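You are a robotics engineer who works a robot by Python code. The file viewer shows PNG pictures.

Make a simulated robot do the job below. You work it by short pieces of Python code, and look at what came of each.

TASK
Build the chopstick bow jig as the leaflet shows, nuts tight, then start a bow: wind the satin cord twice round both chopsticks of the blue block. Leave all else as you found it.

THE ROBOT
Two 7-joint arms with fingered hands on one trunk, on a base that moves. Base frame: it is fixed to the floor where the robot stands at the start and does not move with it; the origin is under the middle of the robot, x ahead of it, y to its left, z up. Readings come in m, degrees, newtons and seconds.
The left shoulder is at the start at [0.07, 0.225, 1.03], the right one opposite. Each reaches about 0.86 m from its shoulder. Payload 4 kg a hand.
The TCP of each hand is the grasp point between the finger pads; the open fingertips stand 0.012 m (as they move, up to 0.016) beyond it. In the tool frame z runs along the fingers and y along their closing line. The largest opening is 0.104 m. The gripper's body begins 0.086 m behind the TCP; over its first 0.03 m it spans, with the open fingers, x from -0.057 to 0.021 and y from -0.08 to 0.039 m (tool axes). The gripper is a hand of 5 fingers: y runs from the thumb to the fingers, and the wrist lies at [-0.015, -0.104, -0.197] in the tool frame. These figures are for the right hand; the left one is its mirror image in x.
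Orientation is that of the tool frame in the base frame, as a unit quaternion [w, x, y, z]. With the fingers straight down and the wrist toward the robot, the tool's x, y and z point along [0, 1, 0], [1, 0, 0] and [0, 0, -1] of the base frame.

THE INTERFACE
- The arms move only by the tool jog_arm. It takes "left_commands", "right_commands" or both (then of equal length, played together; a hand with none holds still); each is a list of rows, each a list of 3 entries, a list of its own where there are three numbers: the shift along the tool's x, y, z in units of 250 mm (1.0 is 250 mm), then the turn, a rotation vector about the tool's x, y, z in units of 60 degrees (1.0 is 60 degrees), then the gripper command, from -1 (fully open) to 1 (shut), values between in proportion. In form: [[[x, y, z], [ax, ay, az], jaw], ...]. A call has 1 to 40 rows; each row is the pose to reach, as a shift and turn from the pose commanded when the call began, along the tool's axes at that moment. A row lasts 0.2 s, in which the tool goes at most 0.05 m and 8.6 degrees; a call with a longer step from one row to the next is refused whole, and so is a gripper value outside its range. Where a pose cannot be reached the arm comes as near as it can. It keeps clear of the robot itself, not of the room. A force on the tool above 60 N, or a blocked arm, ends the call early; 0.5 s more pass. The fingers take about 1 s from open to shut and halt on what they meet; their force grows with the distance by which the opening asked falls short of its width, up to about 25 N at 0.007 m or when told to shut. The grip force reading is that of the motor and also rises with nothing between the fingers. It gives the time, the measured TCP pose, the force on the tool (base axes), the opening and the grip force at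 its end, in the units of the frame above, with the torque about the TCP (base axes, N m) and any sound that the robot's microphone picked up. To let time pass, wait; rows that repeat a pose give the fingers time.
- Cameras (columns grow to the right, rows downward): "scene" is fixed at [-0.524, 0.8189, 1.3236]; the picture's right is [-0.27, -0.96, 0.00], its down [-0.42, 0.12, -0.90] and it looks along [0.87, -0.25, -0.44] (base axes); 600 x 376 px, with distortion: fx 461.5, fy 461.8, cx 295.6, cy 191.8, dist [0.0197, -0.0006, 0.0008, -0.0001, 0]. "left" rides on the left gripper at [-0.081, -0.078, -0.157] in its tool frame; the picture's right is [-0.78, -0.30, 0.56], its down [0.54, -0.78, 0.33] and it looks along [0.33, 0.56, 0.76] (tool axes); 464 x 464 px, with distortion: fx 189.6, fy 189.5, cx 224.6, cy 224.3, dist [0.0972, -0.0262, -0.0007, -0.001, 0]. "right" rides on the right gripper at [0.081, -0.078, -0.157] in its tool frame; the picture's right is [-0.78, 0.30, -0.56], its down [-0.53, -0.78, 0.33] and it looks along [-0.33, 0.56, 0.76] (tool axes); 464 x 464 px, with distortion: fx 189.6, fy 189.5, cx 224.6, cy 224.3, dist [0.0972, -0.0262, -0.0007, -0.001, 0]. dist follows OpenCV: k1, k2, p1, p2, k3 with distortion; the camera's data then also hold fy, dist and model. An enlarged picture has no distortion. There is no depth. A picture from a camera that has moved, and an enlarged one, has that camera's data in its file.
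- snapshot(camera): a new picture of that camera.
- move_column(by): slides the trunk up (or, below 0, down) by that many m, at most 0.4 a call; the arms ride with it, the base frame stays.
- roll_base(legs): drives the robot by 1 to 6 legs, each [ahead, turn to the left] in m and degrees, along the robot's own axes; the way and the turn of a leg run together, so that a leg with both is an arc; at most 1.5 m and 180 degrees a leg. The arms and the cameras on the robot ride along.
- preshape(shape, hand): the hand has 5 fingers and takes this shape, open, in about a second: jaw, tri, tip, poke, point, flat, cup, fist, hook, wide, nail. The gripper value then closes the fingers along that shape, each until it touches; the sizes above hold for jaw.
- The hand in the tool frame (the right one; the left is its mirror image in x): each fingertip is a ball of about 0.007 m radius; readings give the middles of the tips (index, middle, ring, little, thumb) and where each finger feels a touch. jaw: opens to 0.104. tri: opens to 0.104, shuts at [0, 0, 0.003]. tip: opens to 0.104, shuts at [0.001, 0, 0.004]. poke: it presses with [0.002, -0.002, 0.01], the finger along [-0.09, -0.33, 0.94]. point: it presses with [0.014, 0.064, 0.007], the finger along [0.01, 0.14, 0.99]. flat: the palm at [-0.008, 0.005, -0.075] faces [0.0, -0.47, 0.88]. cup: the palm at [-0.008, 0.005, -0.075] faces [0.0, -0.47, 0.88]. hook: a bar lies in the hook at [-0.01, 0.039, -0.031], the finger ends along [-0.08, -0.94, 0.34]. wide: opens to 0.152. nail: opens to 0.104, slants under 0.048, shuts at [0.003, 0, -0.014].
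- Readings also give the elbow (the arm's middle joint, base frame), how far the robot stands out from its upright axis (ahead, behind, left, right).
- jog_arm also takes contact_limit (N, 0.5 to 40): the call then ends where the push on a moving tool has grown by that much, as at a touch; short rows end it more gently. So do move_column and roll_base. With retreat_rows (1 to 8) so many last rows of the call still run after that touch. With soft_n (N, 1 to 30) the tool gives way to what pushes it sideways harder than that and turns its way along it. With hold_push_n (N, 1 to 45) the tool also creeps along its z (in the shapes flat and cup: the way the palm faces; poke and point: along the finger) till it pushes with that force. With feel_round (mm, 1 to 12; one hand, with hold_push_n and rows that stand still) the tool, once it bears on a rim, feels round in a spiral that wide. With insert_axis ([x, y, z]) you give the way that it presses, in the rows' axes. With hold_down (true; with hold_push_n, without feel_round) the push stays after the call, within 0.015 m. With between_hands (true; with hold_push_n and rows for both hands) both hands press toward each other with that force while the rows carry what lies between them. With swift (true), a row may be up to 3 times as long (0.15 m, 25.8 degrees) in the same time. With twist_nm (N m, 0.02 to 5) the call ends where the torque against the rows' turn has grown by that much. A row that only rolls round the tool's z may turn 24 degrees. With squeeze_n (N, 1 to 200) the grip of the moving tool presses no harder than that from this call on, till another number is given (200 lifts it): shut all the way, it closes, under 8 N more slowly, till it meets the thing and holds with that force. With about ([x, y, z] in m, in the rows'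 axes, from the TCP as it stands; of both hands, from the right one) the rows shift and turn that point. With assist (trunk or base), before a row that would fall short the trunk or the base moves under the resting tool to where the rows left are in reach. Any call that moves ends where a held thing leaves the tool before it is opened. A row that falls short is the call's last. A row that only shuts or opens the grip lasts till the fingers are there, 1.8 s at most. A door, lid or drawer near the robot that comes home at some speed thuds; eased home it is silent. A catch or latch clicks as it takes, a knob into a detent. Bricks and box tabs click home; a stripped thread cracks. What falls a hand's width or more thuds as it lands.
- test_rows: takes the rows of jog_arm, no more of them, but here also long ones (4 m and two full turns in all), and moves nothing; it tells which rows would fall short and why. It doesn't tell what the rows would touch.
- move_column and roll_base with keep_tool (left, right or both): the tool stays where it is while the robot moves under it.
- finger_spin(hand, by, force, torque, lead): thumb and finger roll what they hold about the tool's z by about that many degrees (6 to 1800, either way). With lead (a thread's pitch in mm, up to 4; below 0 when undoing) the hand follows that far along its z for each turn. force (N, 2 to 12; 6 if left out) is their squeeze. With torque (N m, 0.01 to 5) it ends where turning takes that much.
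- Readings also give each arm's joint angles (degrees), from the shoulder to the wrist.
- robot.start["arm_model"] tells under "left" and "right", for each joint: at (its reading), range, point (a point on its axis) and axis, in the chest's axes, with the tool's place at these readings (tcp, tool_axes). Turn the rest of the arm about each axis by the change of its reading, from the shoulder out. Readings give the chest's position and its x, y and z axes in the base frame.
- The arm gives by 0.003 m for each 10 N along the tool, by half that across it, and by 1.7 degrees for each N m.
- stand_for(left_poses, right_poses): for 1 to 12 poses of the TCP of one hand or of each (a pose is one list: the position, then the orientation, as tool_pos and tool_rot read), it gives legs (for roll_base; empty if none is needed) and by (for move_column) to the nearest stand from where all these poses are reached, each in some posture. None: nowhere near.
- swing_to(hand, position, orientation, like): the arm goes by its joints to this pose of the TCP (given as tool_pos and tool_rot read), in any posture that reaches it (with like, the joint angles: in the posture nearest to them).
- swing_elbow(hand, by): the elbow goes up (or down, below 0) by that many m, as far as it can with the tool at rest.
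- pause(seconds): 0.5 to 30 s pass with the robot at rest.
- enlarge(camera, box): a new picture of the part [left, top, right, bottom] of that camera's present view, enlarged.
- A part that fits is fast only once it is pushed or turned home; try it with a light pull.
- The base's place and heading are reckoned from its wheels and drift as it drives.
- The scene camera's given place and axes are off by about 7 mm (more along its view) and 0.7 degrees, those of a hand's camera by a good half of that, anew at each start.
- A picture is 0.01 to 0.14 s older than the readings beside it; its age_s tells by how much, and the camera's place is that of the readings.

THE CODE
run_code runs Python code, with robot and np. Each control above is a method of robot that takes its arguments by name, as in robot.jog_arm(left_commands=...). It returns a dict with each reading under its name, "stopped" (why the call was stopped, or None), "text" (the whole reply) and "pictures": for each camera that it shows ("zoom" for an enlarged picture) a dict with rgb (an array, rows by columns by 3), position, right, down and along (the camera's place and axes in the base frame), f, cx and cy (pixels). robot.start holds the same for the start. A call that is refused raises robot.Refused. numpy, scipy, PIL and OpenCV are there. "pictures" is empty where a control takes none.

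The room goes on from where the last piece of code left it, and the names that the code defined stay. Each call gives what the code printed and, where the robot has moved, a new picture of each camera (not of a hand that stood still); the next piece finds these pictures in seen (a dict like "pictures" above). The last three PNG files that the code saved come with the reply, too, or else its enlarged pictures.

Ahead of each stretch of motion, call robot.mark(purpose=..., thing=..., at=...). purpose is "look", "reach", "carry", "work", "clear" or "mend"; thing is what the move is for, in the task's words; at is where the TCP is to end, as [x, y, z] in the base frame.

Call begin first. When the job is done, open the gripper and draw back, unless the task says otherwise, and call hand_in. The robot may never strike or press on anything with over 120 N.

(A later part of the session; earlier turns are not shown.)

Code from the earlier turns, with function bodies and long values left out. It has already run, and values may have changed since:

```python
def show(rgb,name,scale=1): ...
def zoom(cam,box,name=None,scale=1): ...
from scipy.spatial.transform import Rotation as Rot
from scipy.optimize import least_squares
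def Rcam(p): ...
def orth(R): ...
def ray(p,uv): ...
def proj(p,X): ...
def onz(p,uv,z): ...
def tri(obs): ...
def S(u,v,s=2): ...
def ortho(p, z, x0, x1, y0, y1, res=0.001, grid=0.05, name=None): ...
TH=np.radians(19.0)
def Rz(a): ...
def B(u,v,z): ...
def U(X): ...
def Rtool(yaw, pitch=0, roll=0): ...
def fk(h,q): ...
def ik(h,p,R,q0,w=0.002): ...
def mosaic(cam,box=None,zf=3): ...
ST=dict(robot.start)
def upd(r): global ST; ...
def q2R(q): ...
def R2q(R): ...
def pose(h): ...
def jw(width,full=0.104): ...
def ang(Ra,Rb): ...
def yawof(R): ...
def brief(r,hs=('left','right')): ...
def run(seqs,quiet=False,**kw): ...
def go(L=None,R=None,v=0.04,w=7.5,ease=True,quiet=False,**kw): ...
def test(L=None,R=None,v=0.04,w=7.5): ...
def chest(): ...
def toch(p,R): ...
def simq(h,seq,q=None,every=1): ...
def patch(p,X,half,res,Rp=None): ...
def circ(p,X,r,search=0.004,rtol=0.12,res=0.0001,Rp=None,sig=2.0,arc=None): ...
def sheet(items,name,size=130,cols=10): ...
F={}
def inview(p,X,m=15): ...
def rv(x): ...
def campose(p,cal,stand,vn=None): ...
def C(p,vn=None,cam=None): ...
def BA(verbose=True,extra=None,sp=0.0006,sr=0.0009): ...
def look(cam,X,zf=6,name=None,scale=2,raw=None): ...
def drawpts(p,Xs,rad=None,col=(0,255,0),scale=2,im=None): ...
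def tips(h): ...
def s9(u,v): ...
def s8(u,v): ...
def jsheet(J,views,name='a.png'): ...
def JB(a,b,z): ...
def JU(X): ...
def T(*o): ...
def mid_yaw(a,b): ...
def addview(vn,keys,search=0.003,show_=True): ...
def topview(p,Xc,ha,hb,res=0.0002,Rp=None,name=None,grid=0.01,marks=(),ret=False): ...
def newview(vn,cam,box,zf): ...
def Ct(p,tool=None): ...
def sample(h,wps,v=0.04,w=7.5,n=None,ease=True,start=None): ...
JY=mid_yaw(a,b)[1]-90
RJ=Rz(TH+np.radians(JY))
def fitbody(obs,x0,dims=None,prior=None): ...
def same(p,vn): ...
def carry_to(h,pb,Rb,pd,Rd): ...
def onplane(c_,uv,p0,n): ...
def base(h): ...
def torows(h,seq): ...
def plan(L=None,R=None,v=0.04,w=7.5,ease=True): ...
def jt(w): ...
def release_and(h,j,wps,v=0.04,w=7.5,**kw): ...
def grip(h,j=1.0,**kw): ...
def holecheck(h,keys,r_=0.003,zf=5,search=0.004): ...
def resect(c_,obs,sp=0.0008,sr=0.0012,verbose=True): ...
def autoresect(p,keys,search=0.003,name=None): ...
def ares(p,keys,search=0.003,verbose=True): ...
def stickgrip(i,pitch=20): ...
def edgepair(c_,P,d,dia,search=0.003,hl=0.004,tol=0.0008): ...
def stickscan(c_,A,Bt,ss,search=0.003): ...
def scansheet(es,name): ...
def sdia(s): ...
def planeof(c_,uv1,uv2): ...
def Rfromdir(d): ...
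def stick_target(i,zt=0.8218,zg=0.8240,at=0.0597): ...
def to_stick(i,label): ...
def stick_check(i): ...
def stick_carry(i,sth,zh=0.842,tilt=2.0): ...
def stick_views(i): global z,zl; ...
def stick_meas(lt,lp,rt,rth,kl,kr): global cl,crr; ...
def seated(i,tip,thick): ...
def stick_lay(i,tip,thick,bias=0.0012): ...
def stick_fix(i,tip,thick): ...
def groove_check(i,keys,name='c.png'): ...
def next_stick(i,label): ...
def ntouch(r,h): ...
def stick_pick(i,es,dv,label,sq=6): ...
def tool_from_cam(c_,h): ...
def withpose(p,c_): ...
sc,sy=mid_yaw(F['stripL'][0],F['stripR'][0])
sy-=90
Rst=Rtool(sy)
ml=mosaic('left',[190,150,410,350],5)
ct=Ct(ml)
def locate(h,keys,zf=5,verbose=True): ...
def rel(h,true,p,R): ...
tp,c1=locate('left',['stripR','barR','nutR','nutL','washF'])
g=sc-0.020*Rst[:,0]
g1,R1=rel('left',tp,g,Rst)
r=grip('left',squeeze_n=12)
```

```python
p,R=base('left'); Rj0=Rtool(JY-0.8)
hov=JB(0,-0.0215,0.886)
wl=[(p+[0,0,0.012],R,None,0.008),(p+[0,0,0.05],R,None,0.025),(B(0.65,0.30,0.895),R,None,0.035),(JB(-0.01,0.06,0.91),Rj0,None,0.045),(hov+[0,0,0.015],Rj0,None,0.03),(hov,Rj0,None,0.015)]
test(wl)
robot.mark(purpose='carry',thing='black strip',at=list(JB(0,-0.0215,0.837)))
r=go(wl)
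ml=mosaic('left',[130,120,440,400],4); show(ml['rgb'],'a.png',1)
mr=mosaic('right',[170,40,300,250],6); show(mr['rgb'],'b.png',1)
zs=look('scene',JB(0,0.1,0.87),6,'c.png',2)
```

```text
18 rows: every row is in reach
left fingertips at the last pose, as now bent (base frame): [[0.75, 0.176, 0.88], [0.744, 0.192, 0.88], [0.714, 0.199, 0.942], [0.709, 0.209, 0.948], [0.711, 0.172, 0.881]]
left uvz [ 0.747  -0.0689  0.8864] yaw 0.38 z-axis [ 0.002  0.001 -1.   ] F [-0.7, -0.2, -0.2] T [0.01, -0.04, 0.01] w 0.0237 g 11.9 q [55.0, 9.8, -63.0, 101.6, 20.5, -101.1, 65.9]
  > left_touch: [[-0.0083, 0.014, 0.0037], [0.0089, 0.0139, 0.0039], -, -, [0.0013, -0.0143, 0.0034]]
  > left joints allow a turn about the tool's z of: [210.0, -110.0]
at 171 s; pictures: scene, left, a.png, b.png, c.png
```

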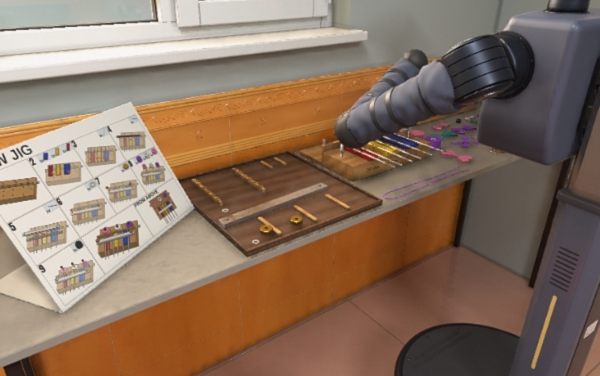

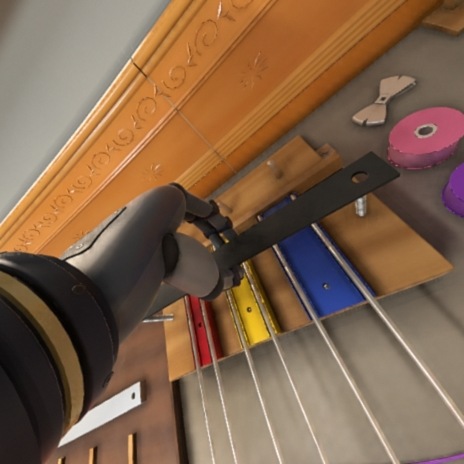

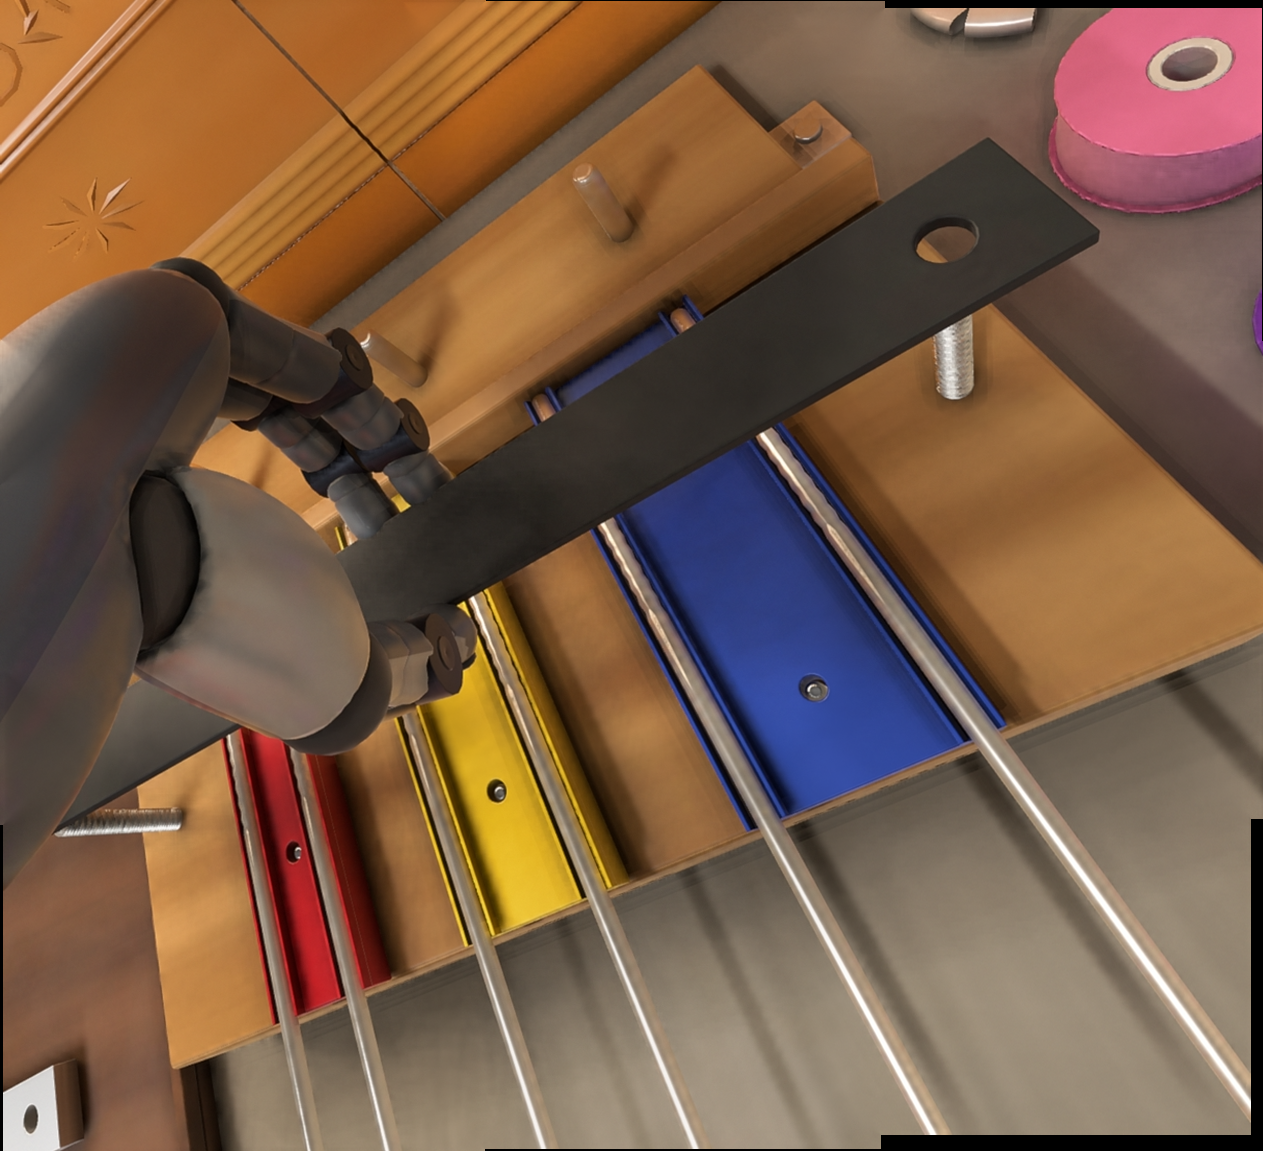

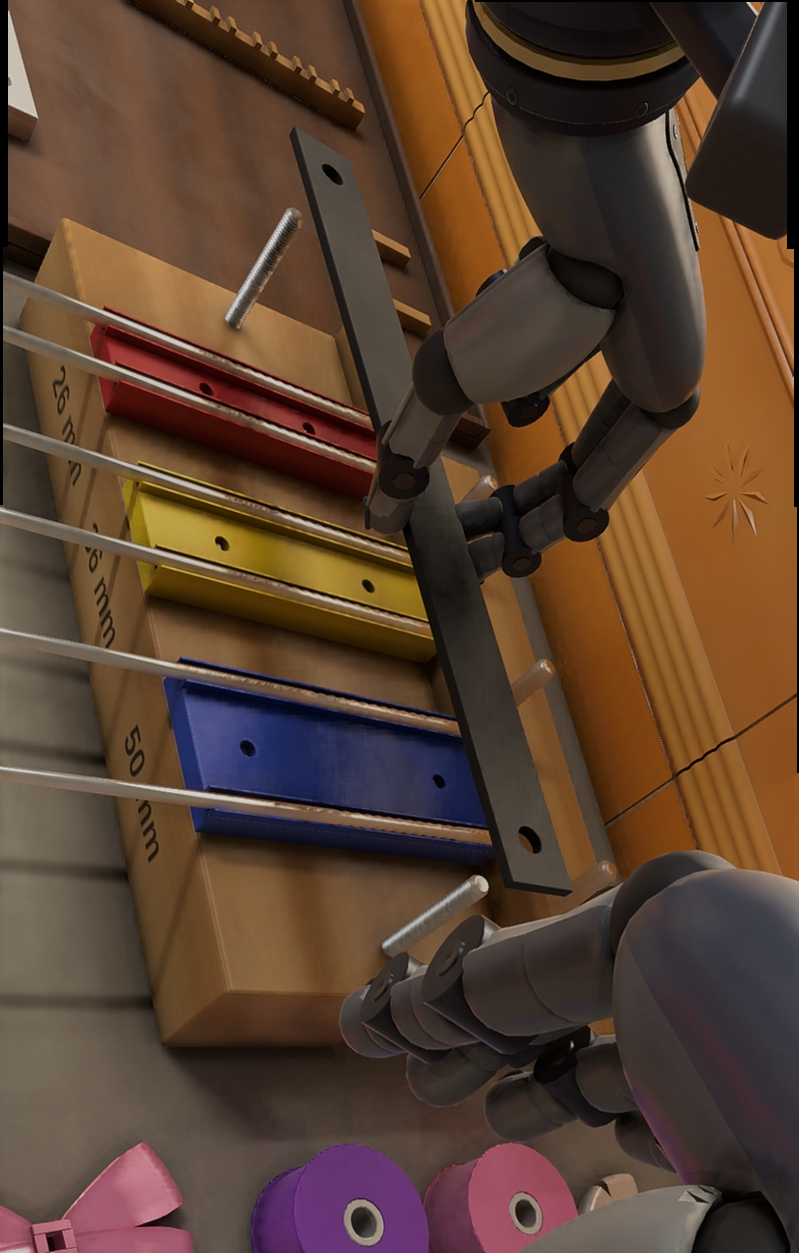

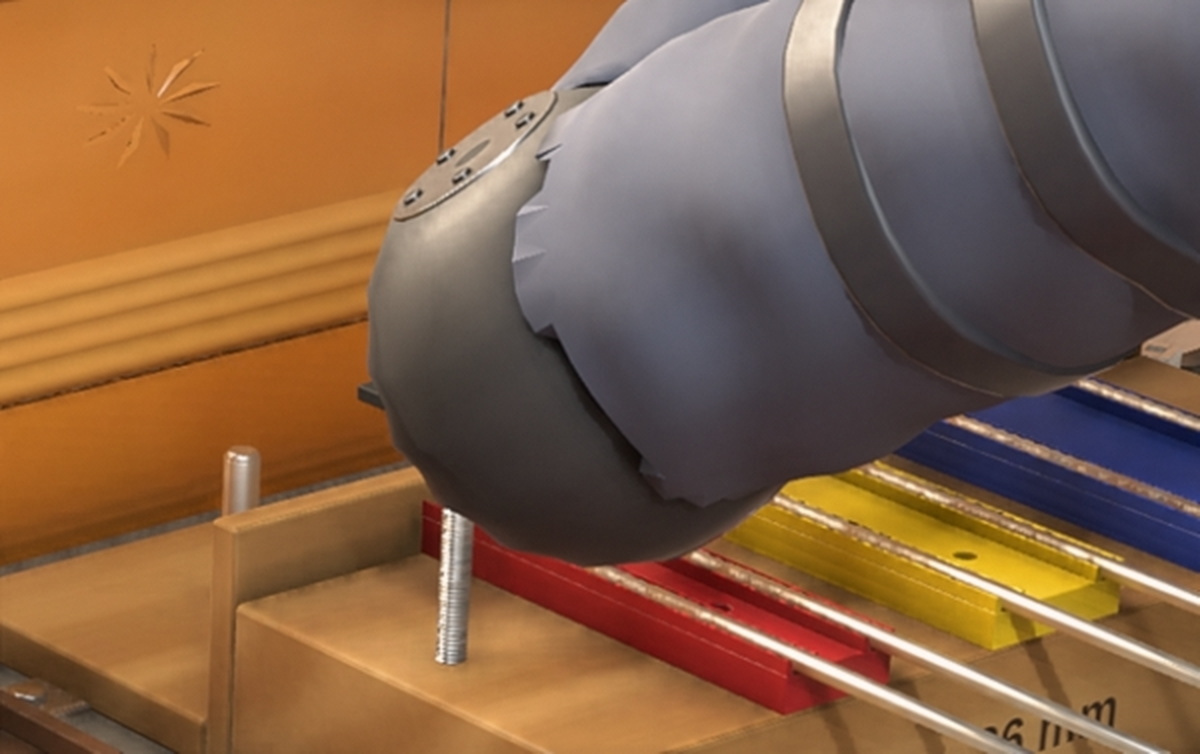

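```python
def fitbar(cl,crr,x0,picks,edges,hl=0.165,hw=0.014,holes=(('l',-1),('r',-1),('r',1)),verbose=True):
    cams={'l':cl,'r':crr}
    def solve(obs,x0):
        def f(x):
            R=x0[1]@rv(x[3:6]); P_=x0[0]+x[:3]; out=[]
            for c_,uv,pb_,wt in obs:
                X=P_+R@np.array(pb_); out+=list(wt*(proj(c_,X)[0]-uv)*((X-c_['position'])@c_['along'])/c_['f']/0.0003)
            for cn,uv,(ex,ez) in edges:
                o,dd=ray(cams[cn],uv); n=np.cross(dd,R[:,1]); n/=np.linalg.norm(n); out.append((P_+R@[ex*hw,0,ez]-o)@n/0.0003)
            return np.array(out+list(x[3:]/0.2))
        s=least_squares(f,np.zeros(6),x_scale=0.001); return (x0[0]+s.x[:3],x0[1]@rv(s.x[3:6])),s.fun[:-3]*0.3
    obs=[(cams[cn],np.array(uv,float),(sx*hw,sy_*hl,0) if sx else (0,sy_*0.148,0),0.5) for cn,uv,sx,sy_ in picks]
    x1,res=solve(obs,x0) if obs else (x0,None)
    hob=[]; items=[]
    for cn,sg in holes:
        d=circ(cams[cn],x1[0]+x1[1]@[0,sg*0.148,0],0.0047,search=0.003,Rp=x1[1],rtol=0.06); hob.append((cams[cn],d['uv'],(0,sg*0.148,0),2.0)); items.append((cn+str(sg),d['vis']))
    x2,res=solve([o for o in obs if o[2][0]!=0]+hob,x1); sheet(items,'c.png',size=200,cols=len(items))
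    if verbose: print('res',np.round(res,2)); print('centre',JU(x2[0]),'rot',np.degrees(Rot.from_matrix(RJ.T@x2[1]).as_rotvec()),'holeL',JU(x2[0]+x2[1]@[0,.148,0]),'holeR',JU(x2[0]+x2[1]@[0,-.148,0]))
    return x2
cl=ares(ml,['bJF','yJF','rJF','pink']); crr=ares(mr,['studL','studR','yJF','yJB','bJF','purple'])
picks=[('l',(947,240),0,-1),('l',(989,138),1,-1),('l',(1099,232),-1,-1),('r',(332,174),0,1),('r',(529,840),0,-1),('r',(295,127),-1,1),('r',(349,161),1,1),('r',(513,881),-1,-1),('r',(571,889),1,-1)]
edges=[('l',(135,682),(1,0)),('l',(228,738),(-1,-0.004)),('l',(62,826),(-1,-0.004))]
pb,Rb=fitbar(cl,crr,(JB(0,0,0.885),RJ),picks,edges)
```

```text
resect shift [-0.62  0.23  0.75] [-0.  0.  0.] res [-0.04  0.06 -0.09 -0.04  0.03  0.07  0.03 -0.06]
resect shift [0.04 0.9  0.06] [-0.02 -0.01  0.02] res [ 0.18  0.09  0.09  0.04 -0.17 -0.01 -0.13  0.1  -0.22 -0.2   0.28 -0.1 ]
res [ 0.05 -0.27  0.41 -0.3  -0.2  -0.54  0.19  0.01 -0.17 -0.06  0.06  0.4  -0.12 -0.45 -0.67 -0.25 -0.2   0.12  0.41  0.81 -0.53]
centre [0.0011 0.0015 0.8845] rot [-1.5428  2.5835 -1.6015] holeL [0.0052 0.1494 0.8805] holeR [-0.0029 -0.1464  0.8886]
at 171 s; pictures: c.png
```

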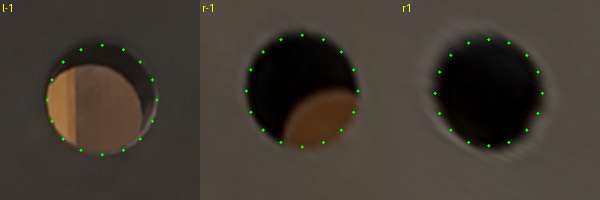

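```python
def barviews():
    global ml,mr,cl,crr
    ml=mosaic('left',[130,130,420,350],4); show(ml['rgb'],'a.png',1)
    mr=mosaic('right',[185,50,290,240],6); show(mr['rgb'],'b.png',1)
    cl=ares(ml,['bJF','yJF','rJF','pink']); crr=ares(mr,['yJF','bJF','rJF'][:2]+['yJB'])
def inhand(h,pb,Rb):
    p,R=pose(h); return R.T@(pb-p),R.T@Rb
def predicted(h,ih):
    p,R=pose(h); return p+R@ih[0],R@ih[1]
IH=inhand('left',pb,Rb)
p1,R1=carry_to('left',pb,Rb,JB(0,0,0.8695),RJ)
r=go([(p1+[0,0,0.004],R1,None),(p1,R1,None)],v=0.006,w=2)
barviews(); x0=predicted('left',IH); print(JU(x0[0]),np.degrees(Rot.from_matrix(RJ.T@x0[1]).as_rotvec()))
```

```text
left uvz [ 0.7461 -0.0703  0.8689] yaw 2.15 z-axis [ 0.043  0.032 -0.999] F [0.8, 0.4, -1.3] T [0.0, 0.03, 0.0] w 0.023 g 11.8 q [53.8, 9.0, -66.0, 100.8, 15.8, -100.8, 68.3]
  > left_touch: [[-0.0076, 0.0141, 0.0041], [0.009, 0.0139, 0.0038], -, -, [0.0012, -0.0141, 0.0031]]
  > left joints allow a turn about the tool's z of: [220.0, -110.0]
resect shift [-1.59 -0.72 -0.25] [-0.02  0.03  0.04] res [ 0.04 -0.   -0.02 -0.05  0.05  0.16]
resect shift [-0.18  0.4   0.02] [0.   0.01 0.  ] res [-0.    0.05 -0.01 -0.18  0.01  0.09]
[-0.0004  0.0002  0.8677] [0.1362 0.1262 0.2148]
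at 173 s; pictures: scene, left, a.png, b.png
```

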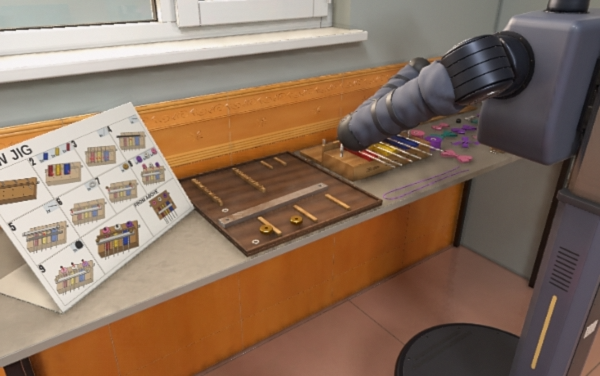

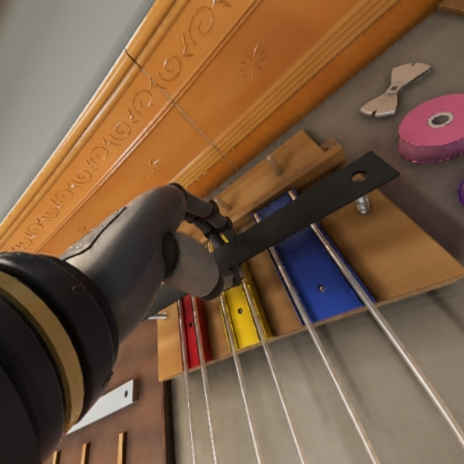

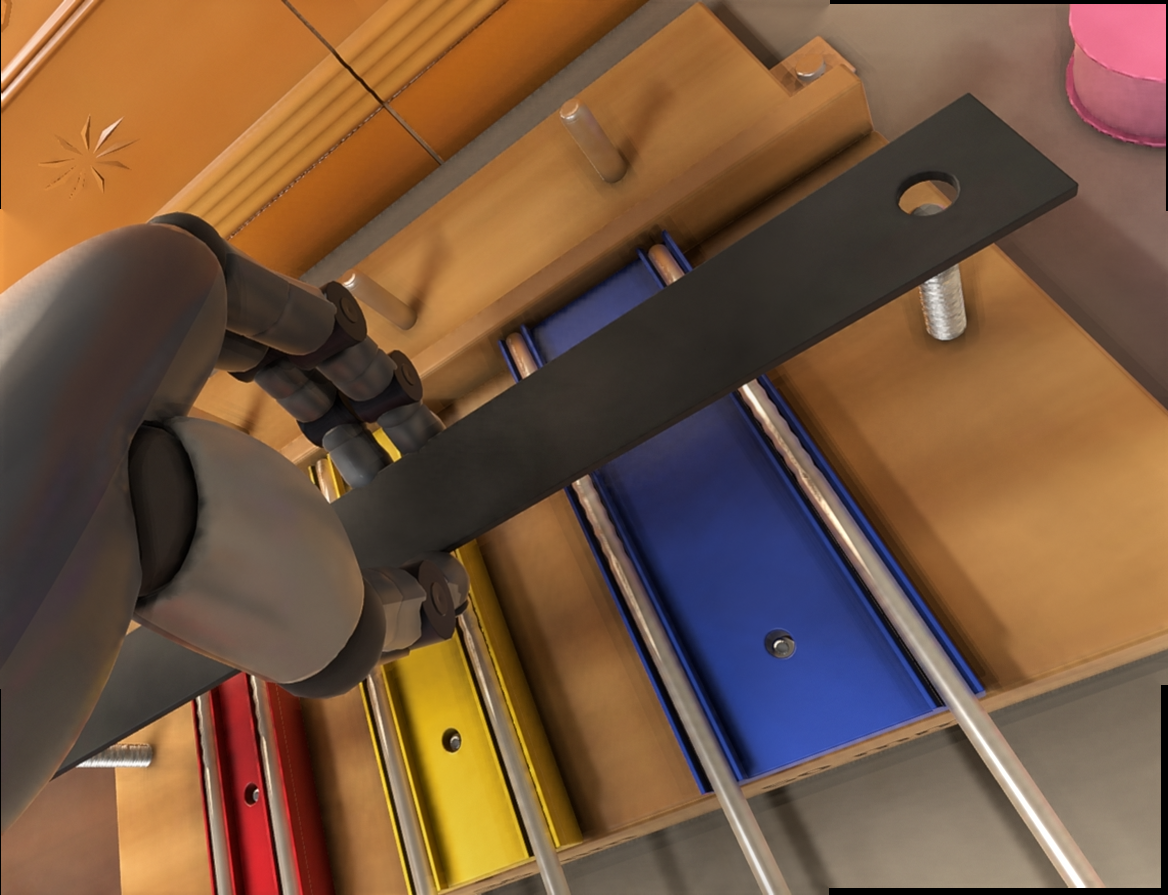

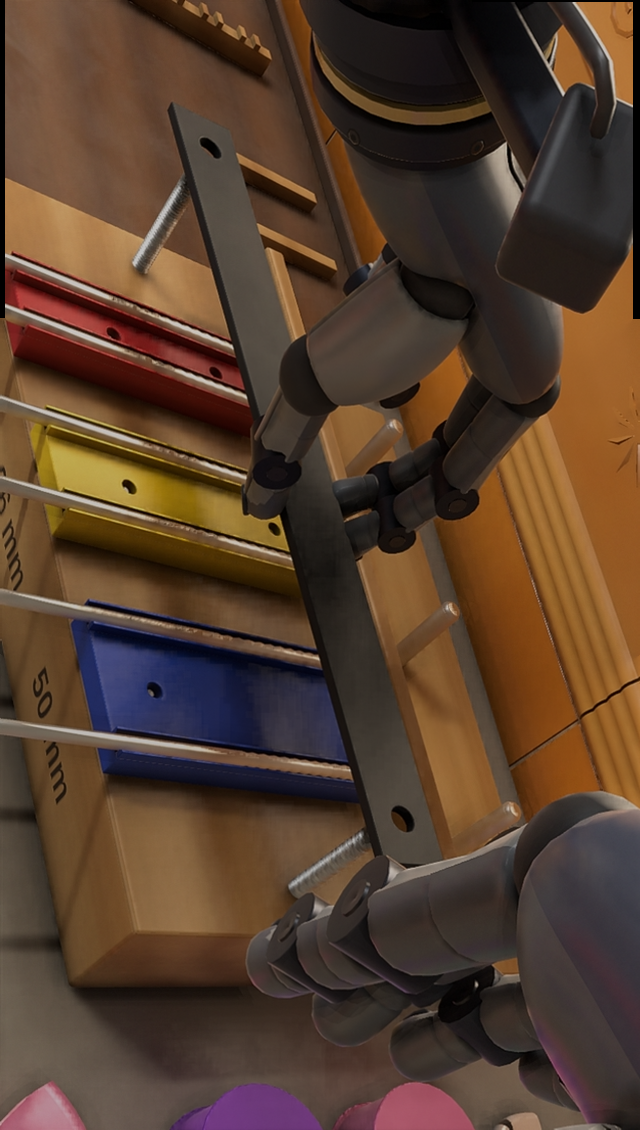

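```python
import inspect
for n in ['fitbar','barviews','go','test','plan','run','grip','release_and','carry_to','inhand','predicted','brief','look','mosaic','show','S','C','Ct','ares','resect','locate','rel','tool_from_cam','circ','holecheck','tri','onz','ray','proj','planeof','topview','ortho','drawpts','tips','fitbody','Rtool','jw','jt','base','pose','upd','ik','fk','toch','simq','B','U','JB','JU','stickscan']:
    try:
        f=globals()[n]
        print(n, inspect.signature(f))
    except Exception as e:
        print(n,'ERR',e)
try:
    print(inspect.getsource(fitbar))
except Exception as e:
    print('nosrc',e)
print(x0)
print(F.keys())
import time
```

```text
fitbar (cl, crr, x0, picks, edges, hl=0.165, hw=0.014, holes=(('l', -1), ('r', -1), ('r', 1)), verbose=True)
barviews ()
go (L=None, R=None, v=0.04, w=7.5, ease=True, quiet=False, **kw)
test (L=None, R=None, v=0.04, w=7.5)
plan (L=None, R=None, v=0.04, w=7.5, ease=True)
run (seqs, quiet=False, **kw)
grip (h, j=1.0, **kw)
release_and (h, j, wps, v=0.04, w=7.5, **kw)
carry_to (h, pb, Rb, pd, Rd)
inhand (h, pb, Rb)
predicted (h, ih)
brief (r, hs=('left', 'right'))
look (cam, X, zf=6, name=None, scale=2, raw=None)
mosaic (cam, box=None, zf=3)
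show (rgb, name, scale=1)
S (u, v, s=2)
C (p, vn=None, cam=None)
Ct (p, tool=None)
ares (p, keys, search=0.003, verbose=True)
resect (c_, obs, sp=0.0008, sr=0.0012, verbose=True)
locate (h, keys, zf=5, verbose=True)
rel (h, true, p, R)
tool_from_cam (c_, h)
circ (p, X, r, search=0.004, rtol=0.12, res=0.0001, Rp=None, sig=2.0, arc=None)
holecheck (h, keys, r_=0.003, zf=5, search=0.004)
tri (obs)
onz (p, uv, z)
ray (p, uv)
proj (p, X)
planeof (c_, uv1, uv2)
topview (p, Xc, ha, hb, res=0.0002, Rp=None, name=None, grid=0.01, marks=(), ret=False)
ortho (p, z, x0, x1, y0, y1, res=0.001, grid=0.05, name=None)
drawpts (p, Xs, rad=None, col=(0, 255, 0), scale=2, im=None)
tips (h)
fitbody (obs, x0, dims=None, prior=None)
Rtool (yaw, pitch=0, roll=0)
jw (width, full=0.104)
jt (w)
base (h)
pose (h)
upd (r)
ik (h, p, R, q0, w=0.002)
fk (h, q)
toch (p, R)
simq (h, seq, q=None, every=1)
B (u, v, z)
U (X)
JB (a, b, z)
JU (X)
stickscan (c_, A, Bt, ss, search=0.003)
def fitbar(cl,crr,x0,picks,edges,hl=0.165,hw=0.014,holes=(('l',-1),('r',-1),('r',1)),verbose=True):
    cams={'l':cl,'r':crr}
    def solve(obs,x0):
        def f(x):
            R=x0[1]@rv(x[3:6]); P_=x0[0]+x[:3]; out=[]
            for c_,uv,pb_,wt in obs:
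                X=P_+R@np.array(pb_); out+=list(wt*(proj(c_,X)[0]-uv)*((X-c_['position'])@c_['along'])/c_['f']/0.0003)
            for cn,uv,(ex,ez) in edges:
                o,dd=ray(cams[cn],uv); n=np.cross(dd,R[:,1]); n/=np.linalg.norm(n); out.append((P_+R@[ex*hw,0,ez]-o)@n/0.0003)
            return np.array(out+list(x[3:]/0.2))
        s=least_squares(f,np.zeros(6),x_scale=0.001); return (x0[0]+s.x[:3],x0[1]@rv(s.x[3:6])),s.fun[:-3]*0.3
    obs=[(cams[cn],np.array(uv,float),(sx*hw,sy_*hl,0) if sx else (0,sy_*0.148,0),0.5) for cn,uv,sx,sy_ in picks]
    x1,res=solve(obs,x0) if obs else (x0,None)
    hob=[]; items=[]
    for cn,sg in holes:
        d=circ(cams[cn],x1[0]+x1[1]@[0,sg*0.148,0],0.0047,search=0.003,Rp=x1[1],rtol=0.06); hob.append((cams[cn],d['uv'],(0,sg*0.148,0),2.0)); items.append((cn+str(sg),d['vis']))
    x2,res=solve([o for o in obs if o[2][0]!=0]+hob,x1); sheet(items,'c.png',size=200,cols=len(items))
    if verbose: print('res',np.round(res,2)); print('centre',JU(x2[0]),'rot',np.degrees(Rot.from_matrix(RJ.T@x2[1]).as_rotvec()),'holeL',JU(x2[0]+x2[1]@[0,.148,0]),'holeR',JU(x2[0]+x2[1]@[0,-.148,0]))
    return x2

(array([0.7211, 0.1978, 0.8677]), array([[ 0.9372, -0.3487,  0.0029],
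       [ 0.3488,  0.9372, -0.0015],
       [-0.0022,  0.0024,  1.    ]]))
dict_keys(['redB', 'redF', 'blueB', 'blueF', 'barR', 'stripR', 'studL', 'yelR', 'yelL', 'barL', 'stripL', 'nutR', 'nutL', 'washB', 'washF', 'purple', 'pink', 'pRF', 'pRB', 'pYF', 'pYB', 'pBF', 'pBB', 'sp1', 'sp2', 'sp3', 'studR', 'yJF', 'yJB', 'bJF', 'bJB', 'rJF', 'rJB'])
at 173 s; pictures: none, as the robot has not moved
```

```python
print({k:(np.round(JU(v),4) if np.size(v)==3 else v) for k,v in F.items()})
print(ml.keys() if isinstance(ml,dict) else type(ml))
print(cl['rgb'].shape, crr['rgb'].shape)
```

```text
Traceback (most recent call last):
  File "code97", line 1, in <module>
    print({k:(np.round(JU(v),4) if np.size(v)==3 else v) for k,v in F.items()})
                                   ~~~~~~~^^^
ValueError: setting an array element with a sequence. The requested array has an inhomogeneous shape after 1 dimensions. The detected shape was (2,) + inhomogeneous part.
at 173 s; pictures: none, as the robot has not moved
```

```python
print({k:(np.round(JU(v[0]),4).tolist(),v[1]) for k,v in F.items()})
```

```text
{'redB': ([0.0203, 0.2381, 0.778], 0.003), 'redF': ([-0.0295, 0.2348, 0.778], 0.003), 'blueB': ([0.0907, 0.3195, 0.7781], 0.003), 'blueF': ([0.001, 0.3137, 0.778], 0.003), 'barR': ([-0.0705, 0.2856, 0.7794], 0.0047), 'stripR': ([-0.1327, 0.2571, 0.7796], 0.0047), 'studL': ([0.0, 0.148, 0.862], 0.003), 'yelR': ([-0.0207, 0.4281, 0.7778], 0.0028), 'yelL': ([-0.0226, 0.4981, 0.7778], 0.0028), 'barL': ([-0.0858, 0.5812, 0.7789], 0.0047), 'stripL': ([-0.1322, 0.553, 0.7791], 0.0047), 'nutR': ([-0.1826, 0.4485, 0.7823], 0.0042), 'nutL': ([-0.1769, 0.53, 0.7823], 0.0042), 'washB': ([-0.0249, 0.5548, 0.7688], 0.008), 'washF': ([-0.1938, 0.5693, 0.7686], 0.008), 'purple': ([-0.0252,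 -0.245, 0.7898], 0.0084), 'pink': ([0.0536, -0.2484, 0.79], 0.0084), 'pRF': ([-0.0323, 0.088, 0.8176], 0.0015), 'pRB': ([0.0179, 0.0882, 0.8176], 0.0015), 'pYF': ([-0.0429, 0.0125, 0.8185], 0.0015), 'pYB': ([0.0273, 0.0122, 0.8179], 0.0015), 'pBF': ([-0.0525, -0.0778, 0.8175], 0.0015), 'pBB': ([0.0379, -0.0778, 0.8178], 0.0015), 'sp1': ([0.1353, 0.1049, 0.8159], 0.003), 'sp2': ([0.1354, -0.0003, 0.8153], 0.003), 'sp3': ([0.1336, -0.1047, 0.8175], 0.003), 'studR': ([-0.0, -0.148, 0.8619], 0.003), 'yJF': ([-0.0421, 0.0118, 0.82], 0.003), 'yJB': ([0.0281, 0.0119, 0.82], 0.003), 'bJF': ([-0.0523, -0.0778, 0.82], 0.003), 'bJB': ([0.0377, -0.0778, 0.82], 0.003), 'rJF': ([-0.0323, 0.088, 0.82], 0.003), 'rJB': ([0.0177, 0.088, 0.82], 0.003)}
at 173 s; pictures: none, as the robot has not moved
```

```python
picks=[('l',(928,194),0,-1),('l',(969,93),1,-1),('l',(1078,186),-1,-1),('r',(210,148),0,1),('r',(402,819),0,-1),('r',(174,103),-1,1),('r',(229,134),1,1)]
edges=[('l',(135,628),(1,0)),('l',(235,675),(-1,-0.003)),('l',(58,776),(-1,-0.003))]
x1=fitbar(cl,crr,x0,picks,edges)
show(ml['rgb'],'a.png'); show(mr['rgb'],'b.png')
```

```text
res [-0.08 -0.14  0.16 -0.32 -0.52 -0.6  -0.08 -0.71  0.06 -0.29 -0.47 -0.09 -0.38  0.3   0.25  0.5   0.59]
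centre [ 0.0001 -0.0009  0.8677] rot [-0.0204  0.0317  0.2989] holeL [-0.0007  0.147   0.8676] holeR [ 0.0009 -0.1489  0.8677]
at 173 s; pictures: c.png, a.png, b.png
```

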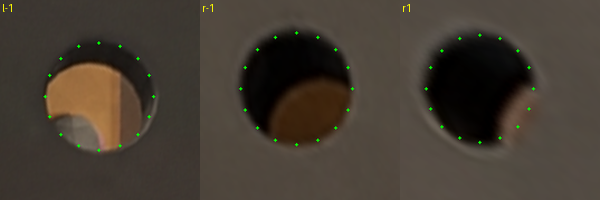

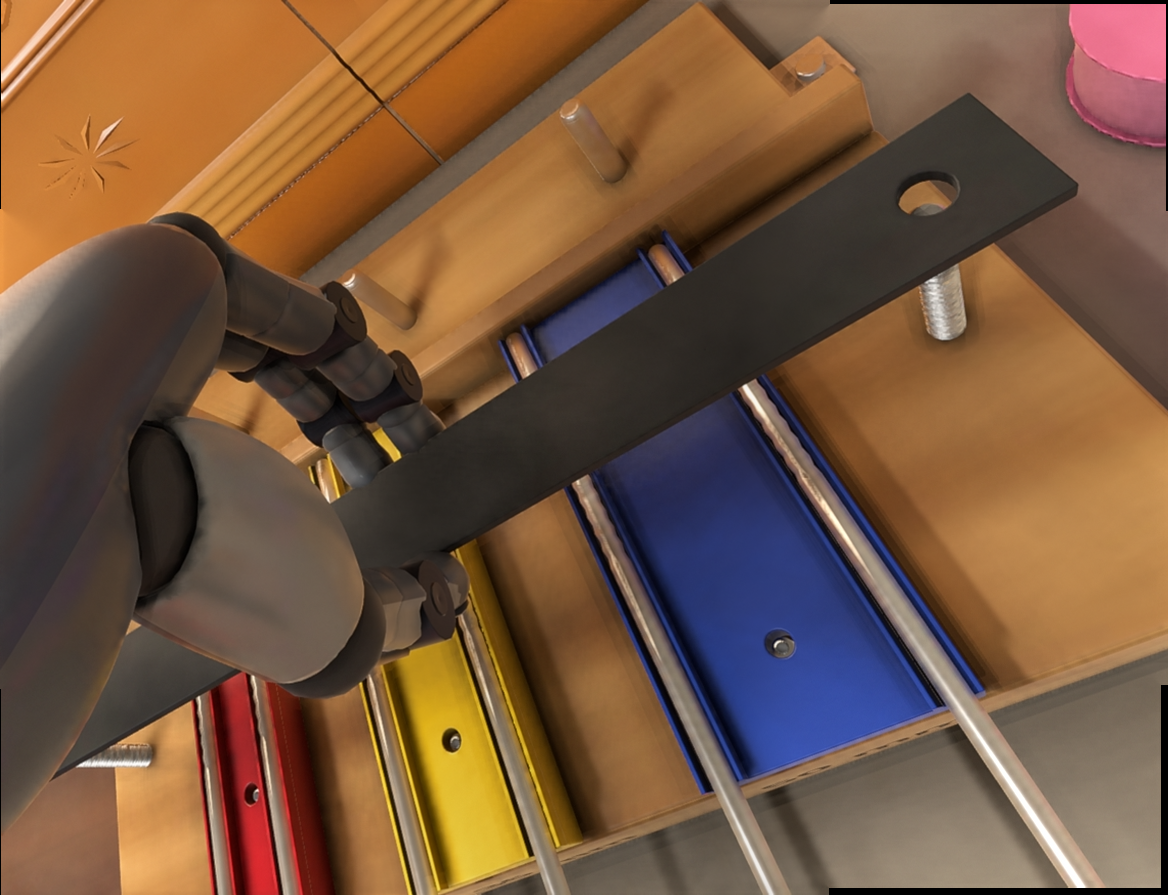

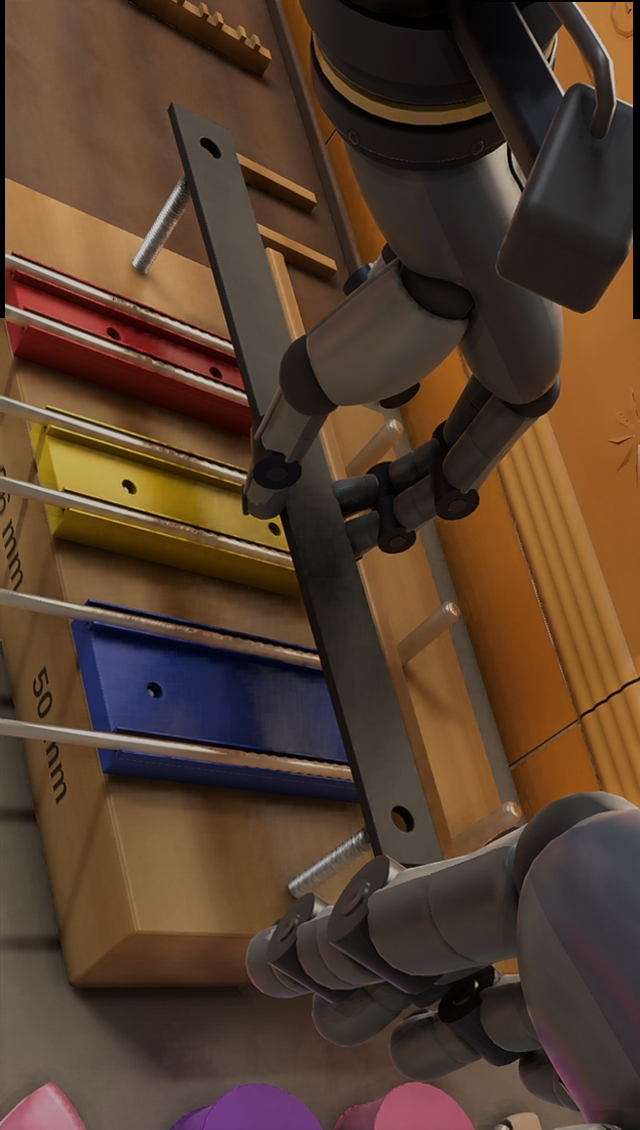

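```python
IH=inhand('left',*x1)
pd,Rd=carry_to('left',x1[0],x1[1],JB(0,0,0.8662),RJ)
robot.mark(purpose='carry',thing='black strip',at=[float(x) for x in pd-[0,0,0.03]])
r=go(L=[(pd,Rd,1)],v=0.01,contact_limit=2)
x0=predicted('left',IH); print(JU(x0[0]),np.degrees(Rot.from_matrix(RJ.T@x0[1]).as_rotvec()))
barviews()
x2=fitbar(cl,crr,x0,[],[])
```

```text
left uvz [ 0.7467 -0.07    0.8687] yaw 1.58 z-axis [ 0.043  0.032 -0.999] F [0.5, -0.8, -0.7] T [-0.01, -0.04, -0.02] w 0.023 g 12.3 q [53.6, 9.3, -66.1, 101.0, 15.8, -100.3, 68.0]
  > left_touch: [[-0.0089, 0.0146, 0.0042], [0.0086, 0.0147, 0.004], -, -, [0.0011, -0.0139, 0.0022]]
  > left joints allow a turn about the tool's z of: [220.0, -110.0]
[ 0.001  -0.0007  0.8675] [-0.0073  0.0402 -0.2733]
resect shift [-0.27 -0.9   0.31] [-0.01  0.01  0.02] res [ 0.13 -0.06 -0.07 -0.09 -0.01  0.15]
resect shift [-0.17  0.42 -0.02] [0.   0.01 0.01] res [ 0.02  0.05  0.02 -0.18 -0.05  0.09]
res [-0.22 -1.42 -1.41 -0.34  0.    0.  ]
centre [0.0002 0.0004 0.8657] rot [0.0523 0.0401 0.0026] holeL [0.0002 0.1484 0.8659] holeR [ 0.0002 -0.1476  0.8656]
at 173 s; pictures: scene, a.png, b.png, c.png
```

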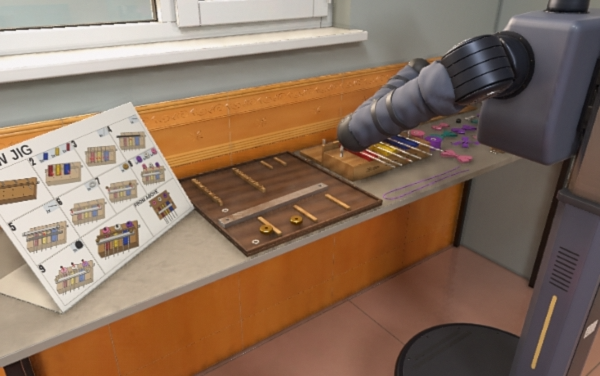

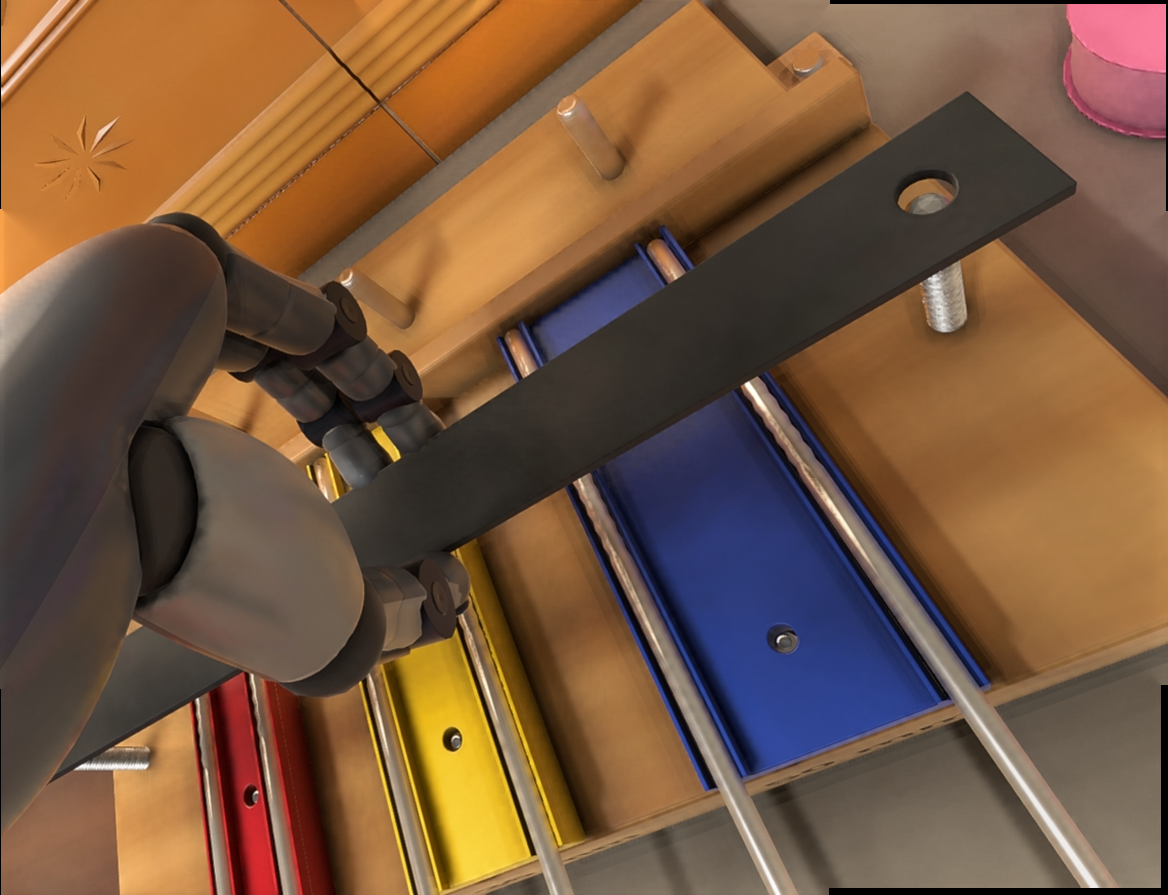

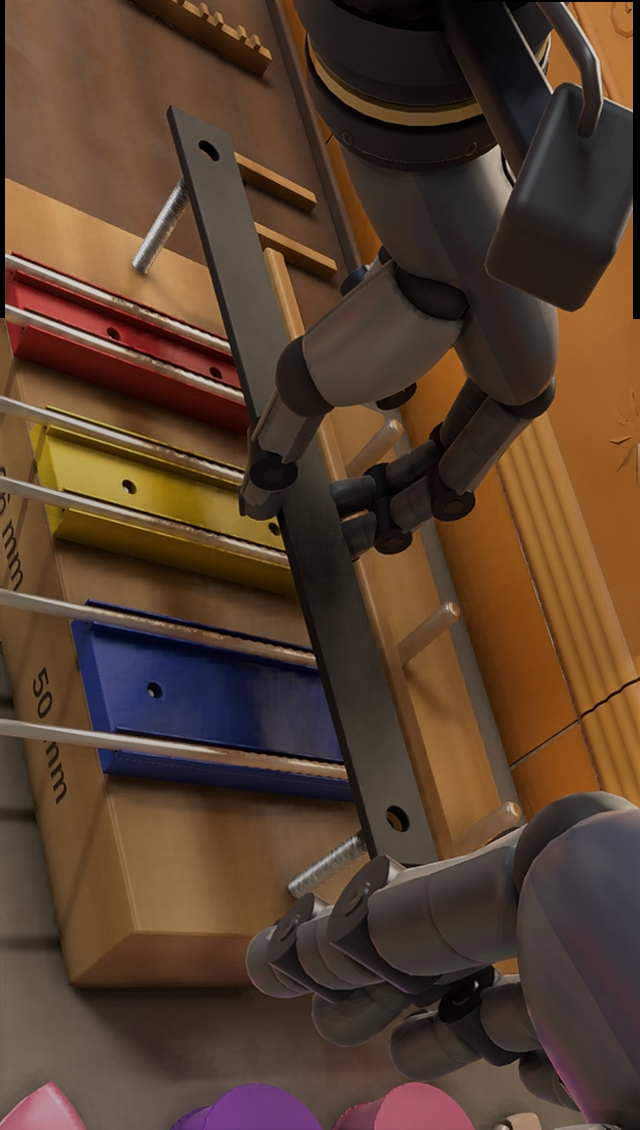

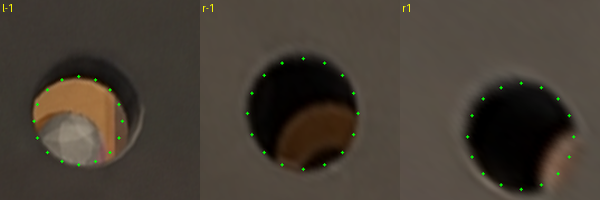

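```python
picks=[('l',(927,191),0,-1),('l',(968,92),1,-1),('l',(1076,185),-1,-1),('r',(208,150),0,1),('r',(398,818),0,-1),('r',(169,105),-1,1),('r',(225,135),1,1)]
edges=[('l',(135,628),(1,0)),('l',(235,675),(-1,-0.003)),('l',(58,776),(-1,-0.003))]
x2=fitbar(cl,crr,x0,picks,edges)
```

```text
res [-0.35  0.04 -0.04 -0.14  0.19 -0.37  0.51 -0.44 -0.05 -1.44 -1.47 -0.38 -0.36  0.2   0.04  0.26  0.17]
centre [0.0002 0.0004 0.8656] rot [ 0.0341 -0.6841  0.0345] holeL [0.0002 0.1484 0.8657] holeR [ 0.0003 -0.1476  0.8655]
at 173 s; pictures: c.png
```

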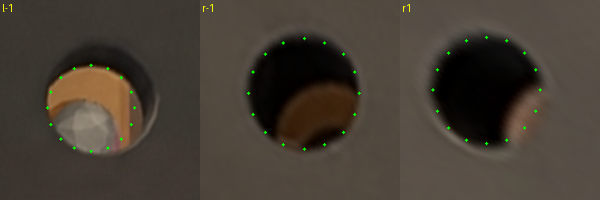

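```python
x2=fitbar(cl,crr,x0,picks,edges,holes=(('r',-1),('r',1)))
print(JU(onz(cl,(927,191),x2[0][2])))
```

```text
res [-0.18 -0.33  0.19 -0.52  0.19 -0.39  0.5  -0.43 -0.25 -0.05 -0.33  0.2   0.04  0.31  0.08]
centre [ 0.0002 -0.      0.866 ] rot [-0.0278 -0.5096  0.1153] holeL [-0.0001  0.148   0.866 ] holeR [ 0.0005 -0.148   0.8661]
[-0.0001 -0.1481  0.866 ]
at 173 s; pictures: c.png
```

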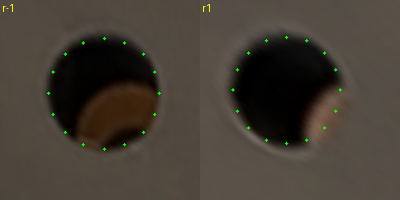

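```python
IH=inhand('left',*x2)
p,R=base('left')
r=go(L=[(p-[0,0,0.011],R,1)],v=0.005,contact_limit=2.5)
x0=predicted('left',IH); print(JU(x0[0]))
barviews()
```

```text
left uvz [ 0.7464 -0.0696  0.8569] yaw 1.58 z-axis [ 0.043  0.032 -0.999] F [-0.3, 0.0, -1.0] T [-0.02, 0.01, -0.03] w 0.023 g 12.1 q [52.5, 9.7, -66.7, 100.7, 14.9, -99.1, 68.3]
  > left_touch: [[-0.0083, 0.0137, 0.0042], [0.0096, 0.0141, 0.004], -, -, [0.0012, -0.0141, 0.003]]
  > left joints allow a turn about the tool's z of: [220.0, -30.0]
[-0.0001  0.0004  0.8542]
resect shift [-0.66 -0.49  0.56] [0.   0.02 0.02] res [ 0.13 -0.01 -0.07 -0.06 -0.05  0.1 ]
resect shift [-0.34 -0.16  0.42] [ 0.05 -0.04  0.01] res [-0.28  0.39 -0.3   0.03  4.01 -0.48]
at 174 s; pictures: scene, left, a.png, b.png
```

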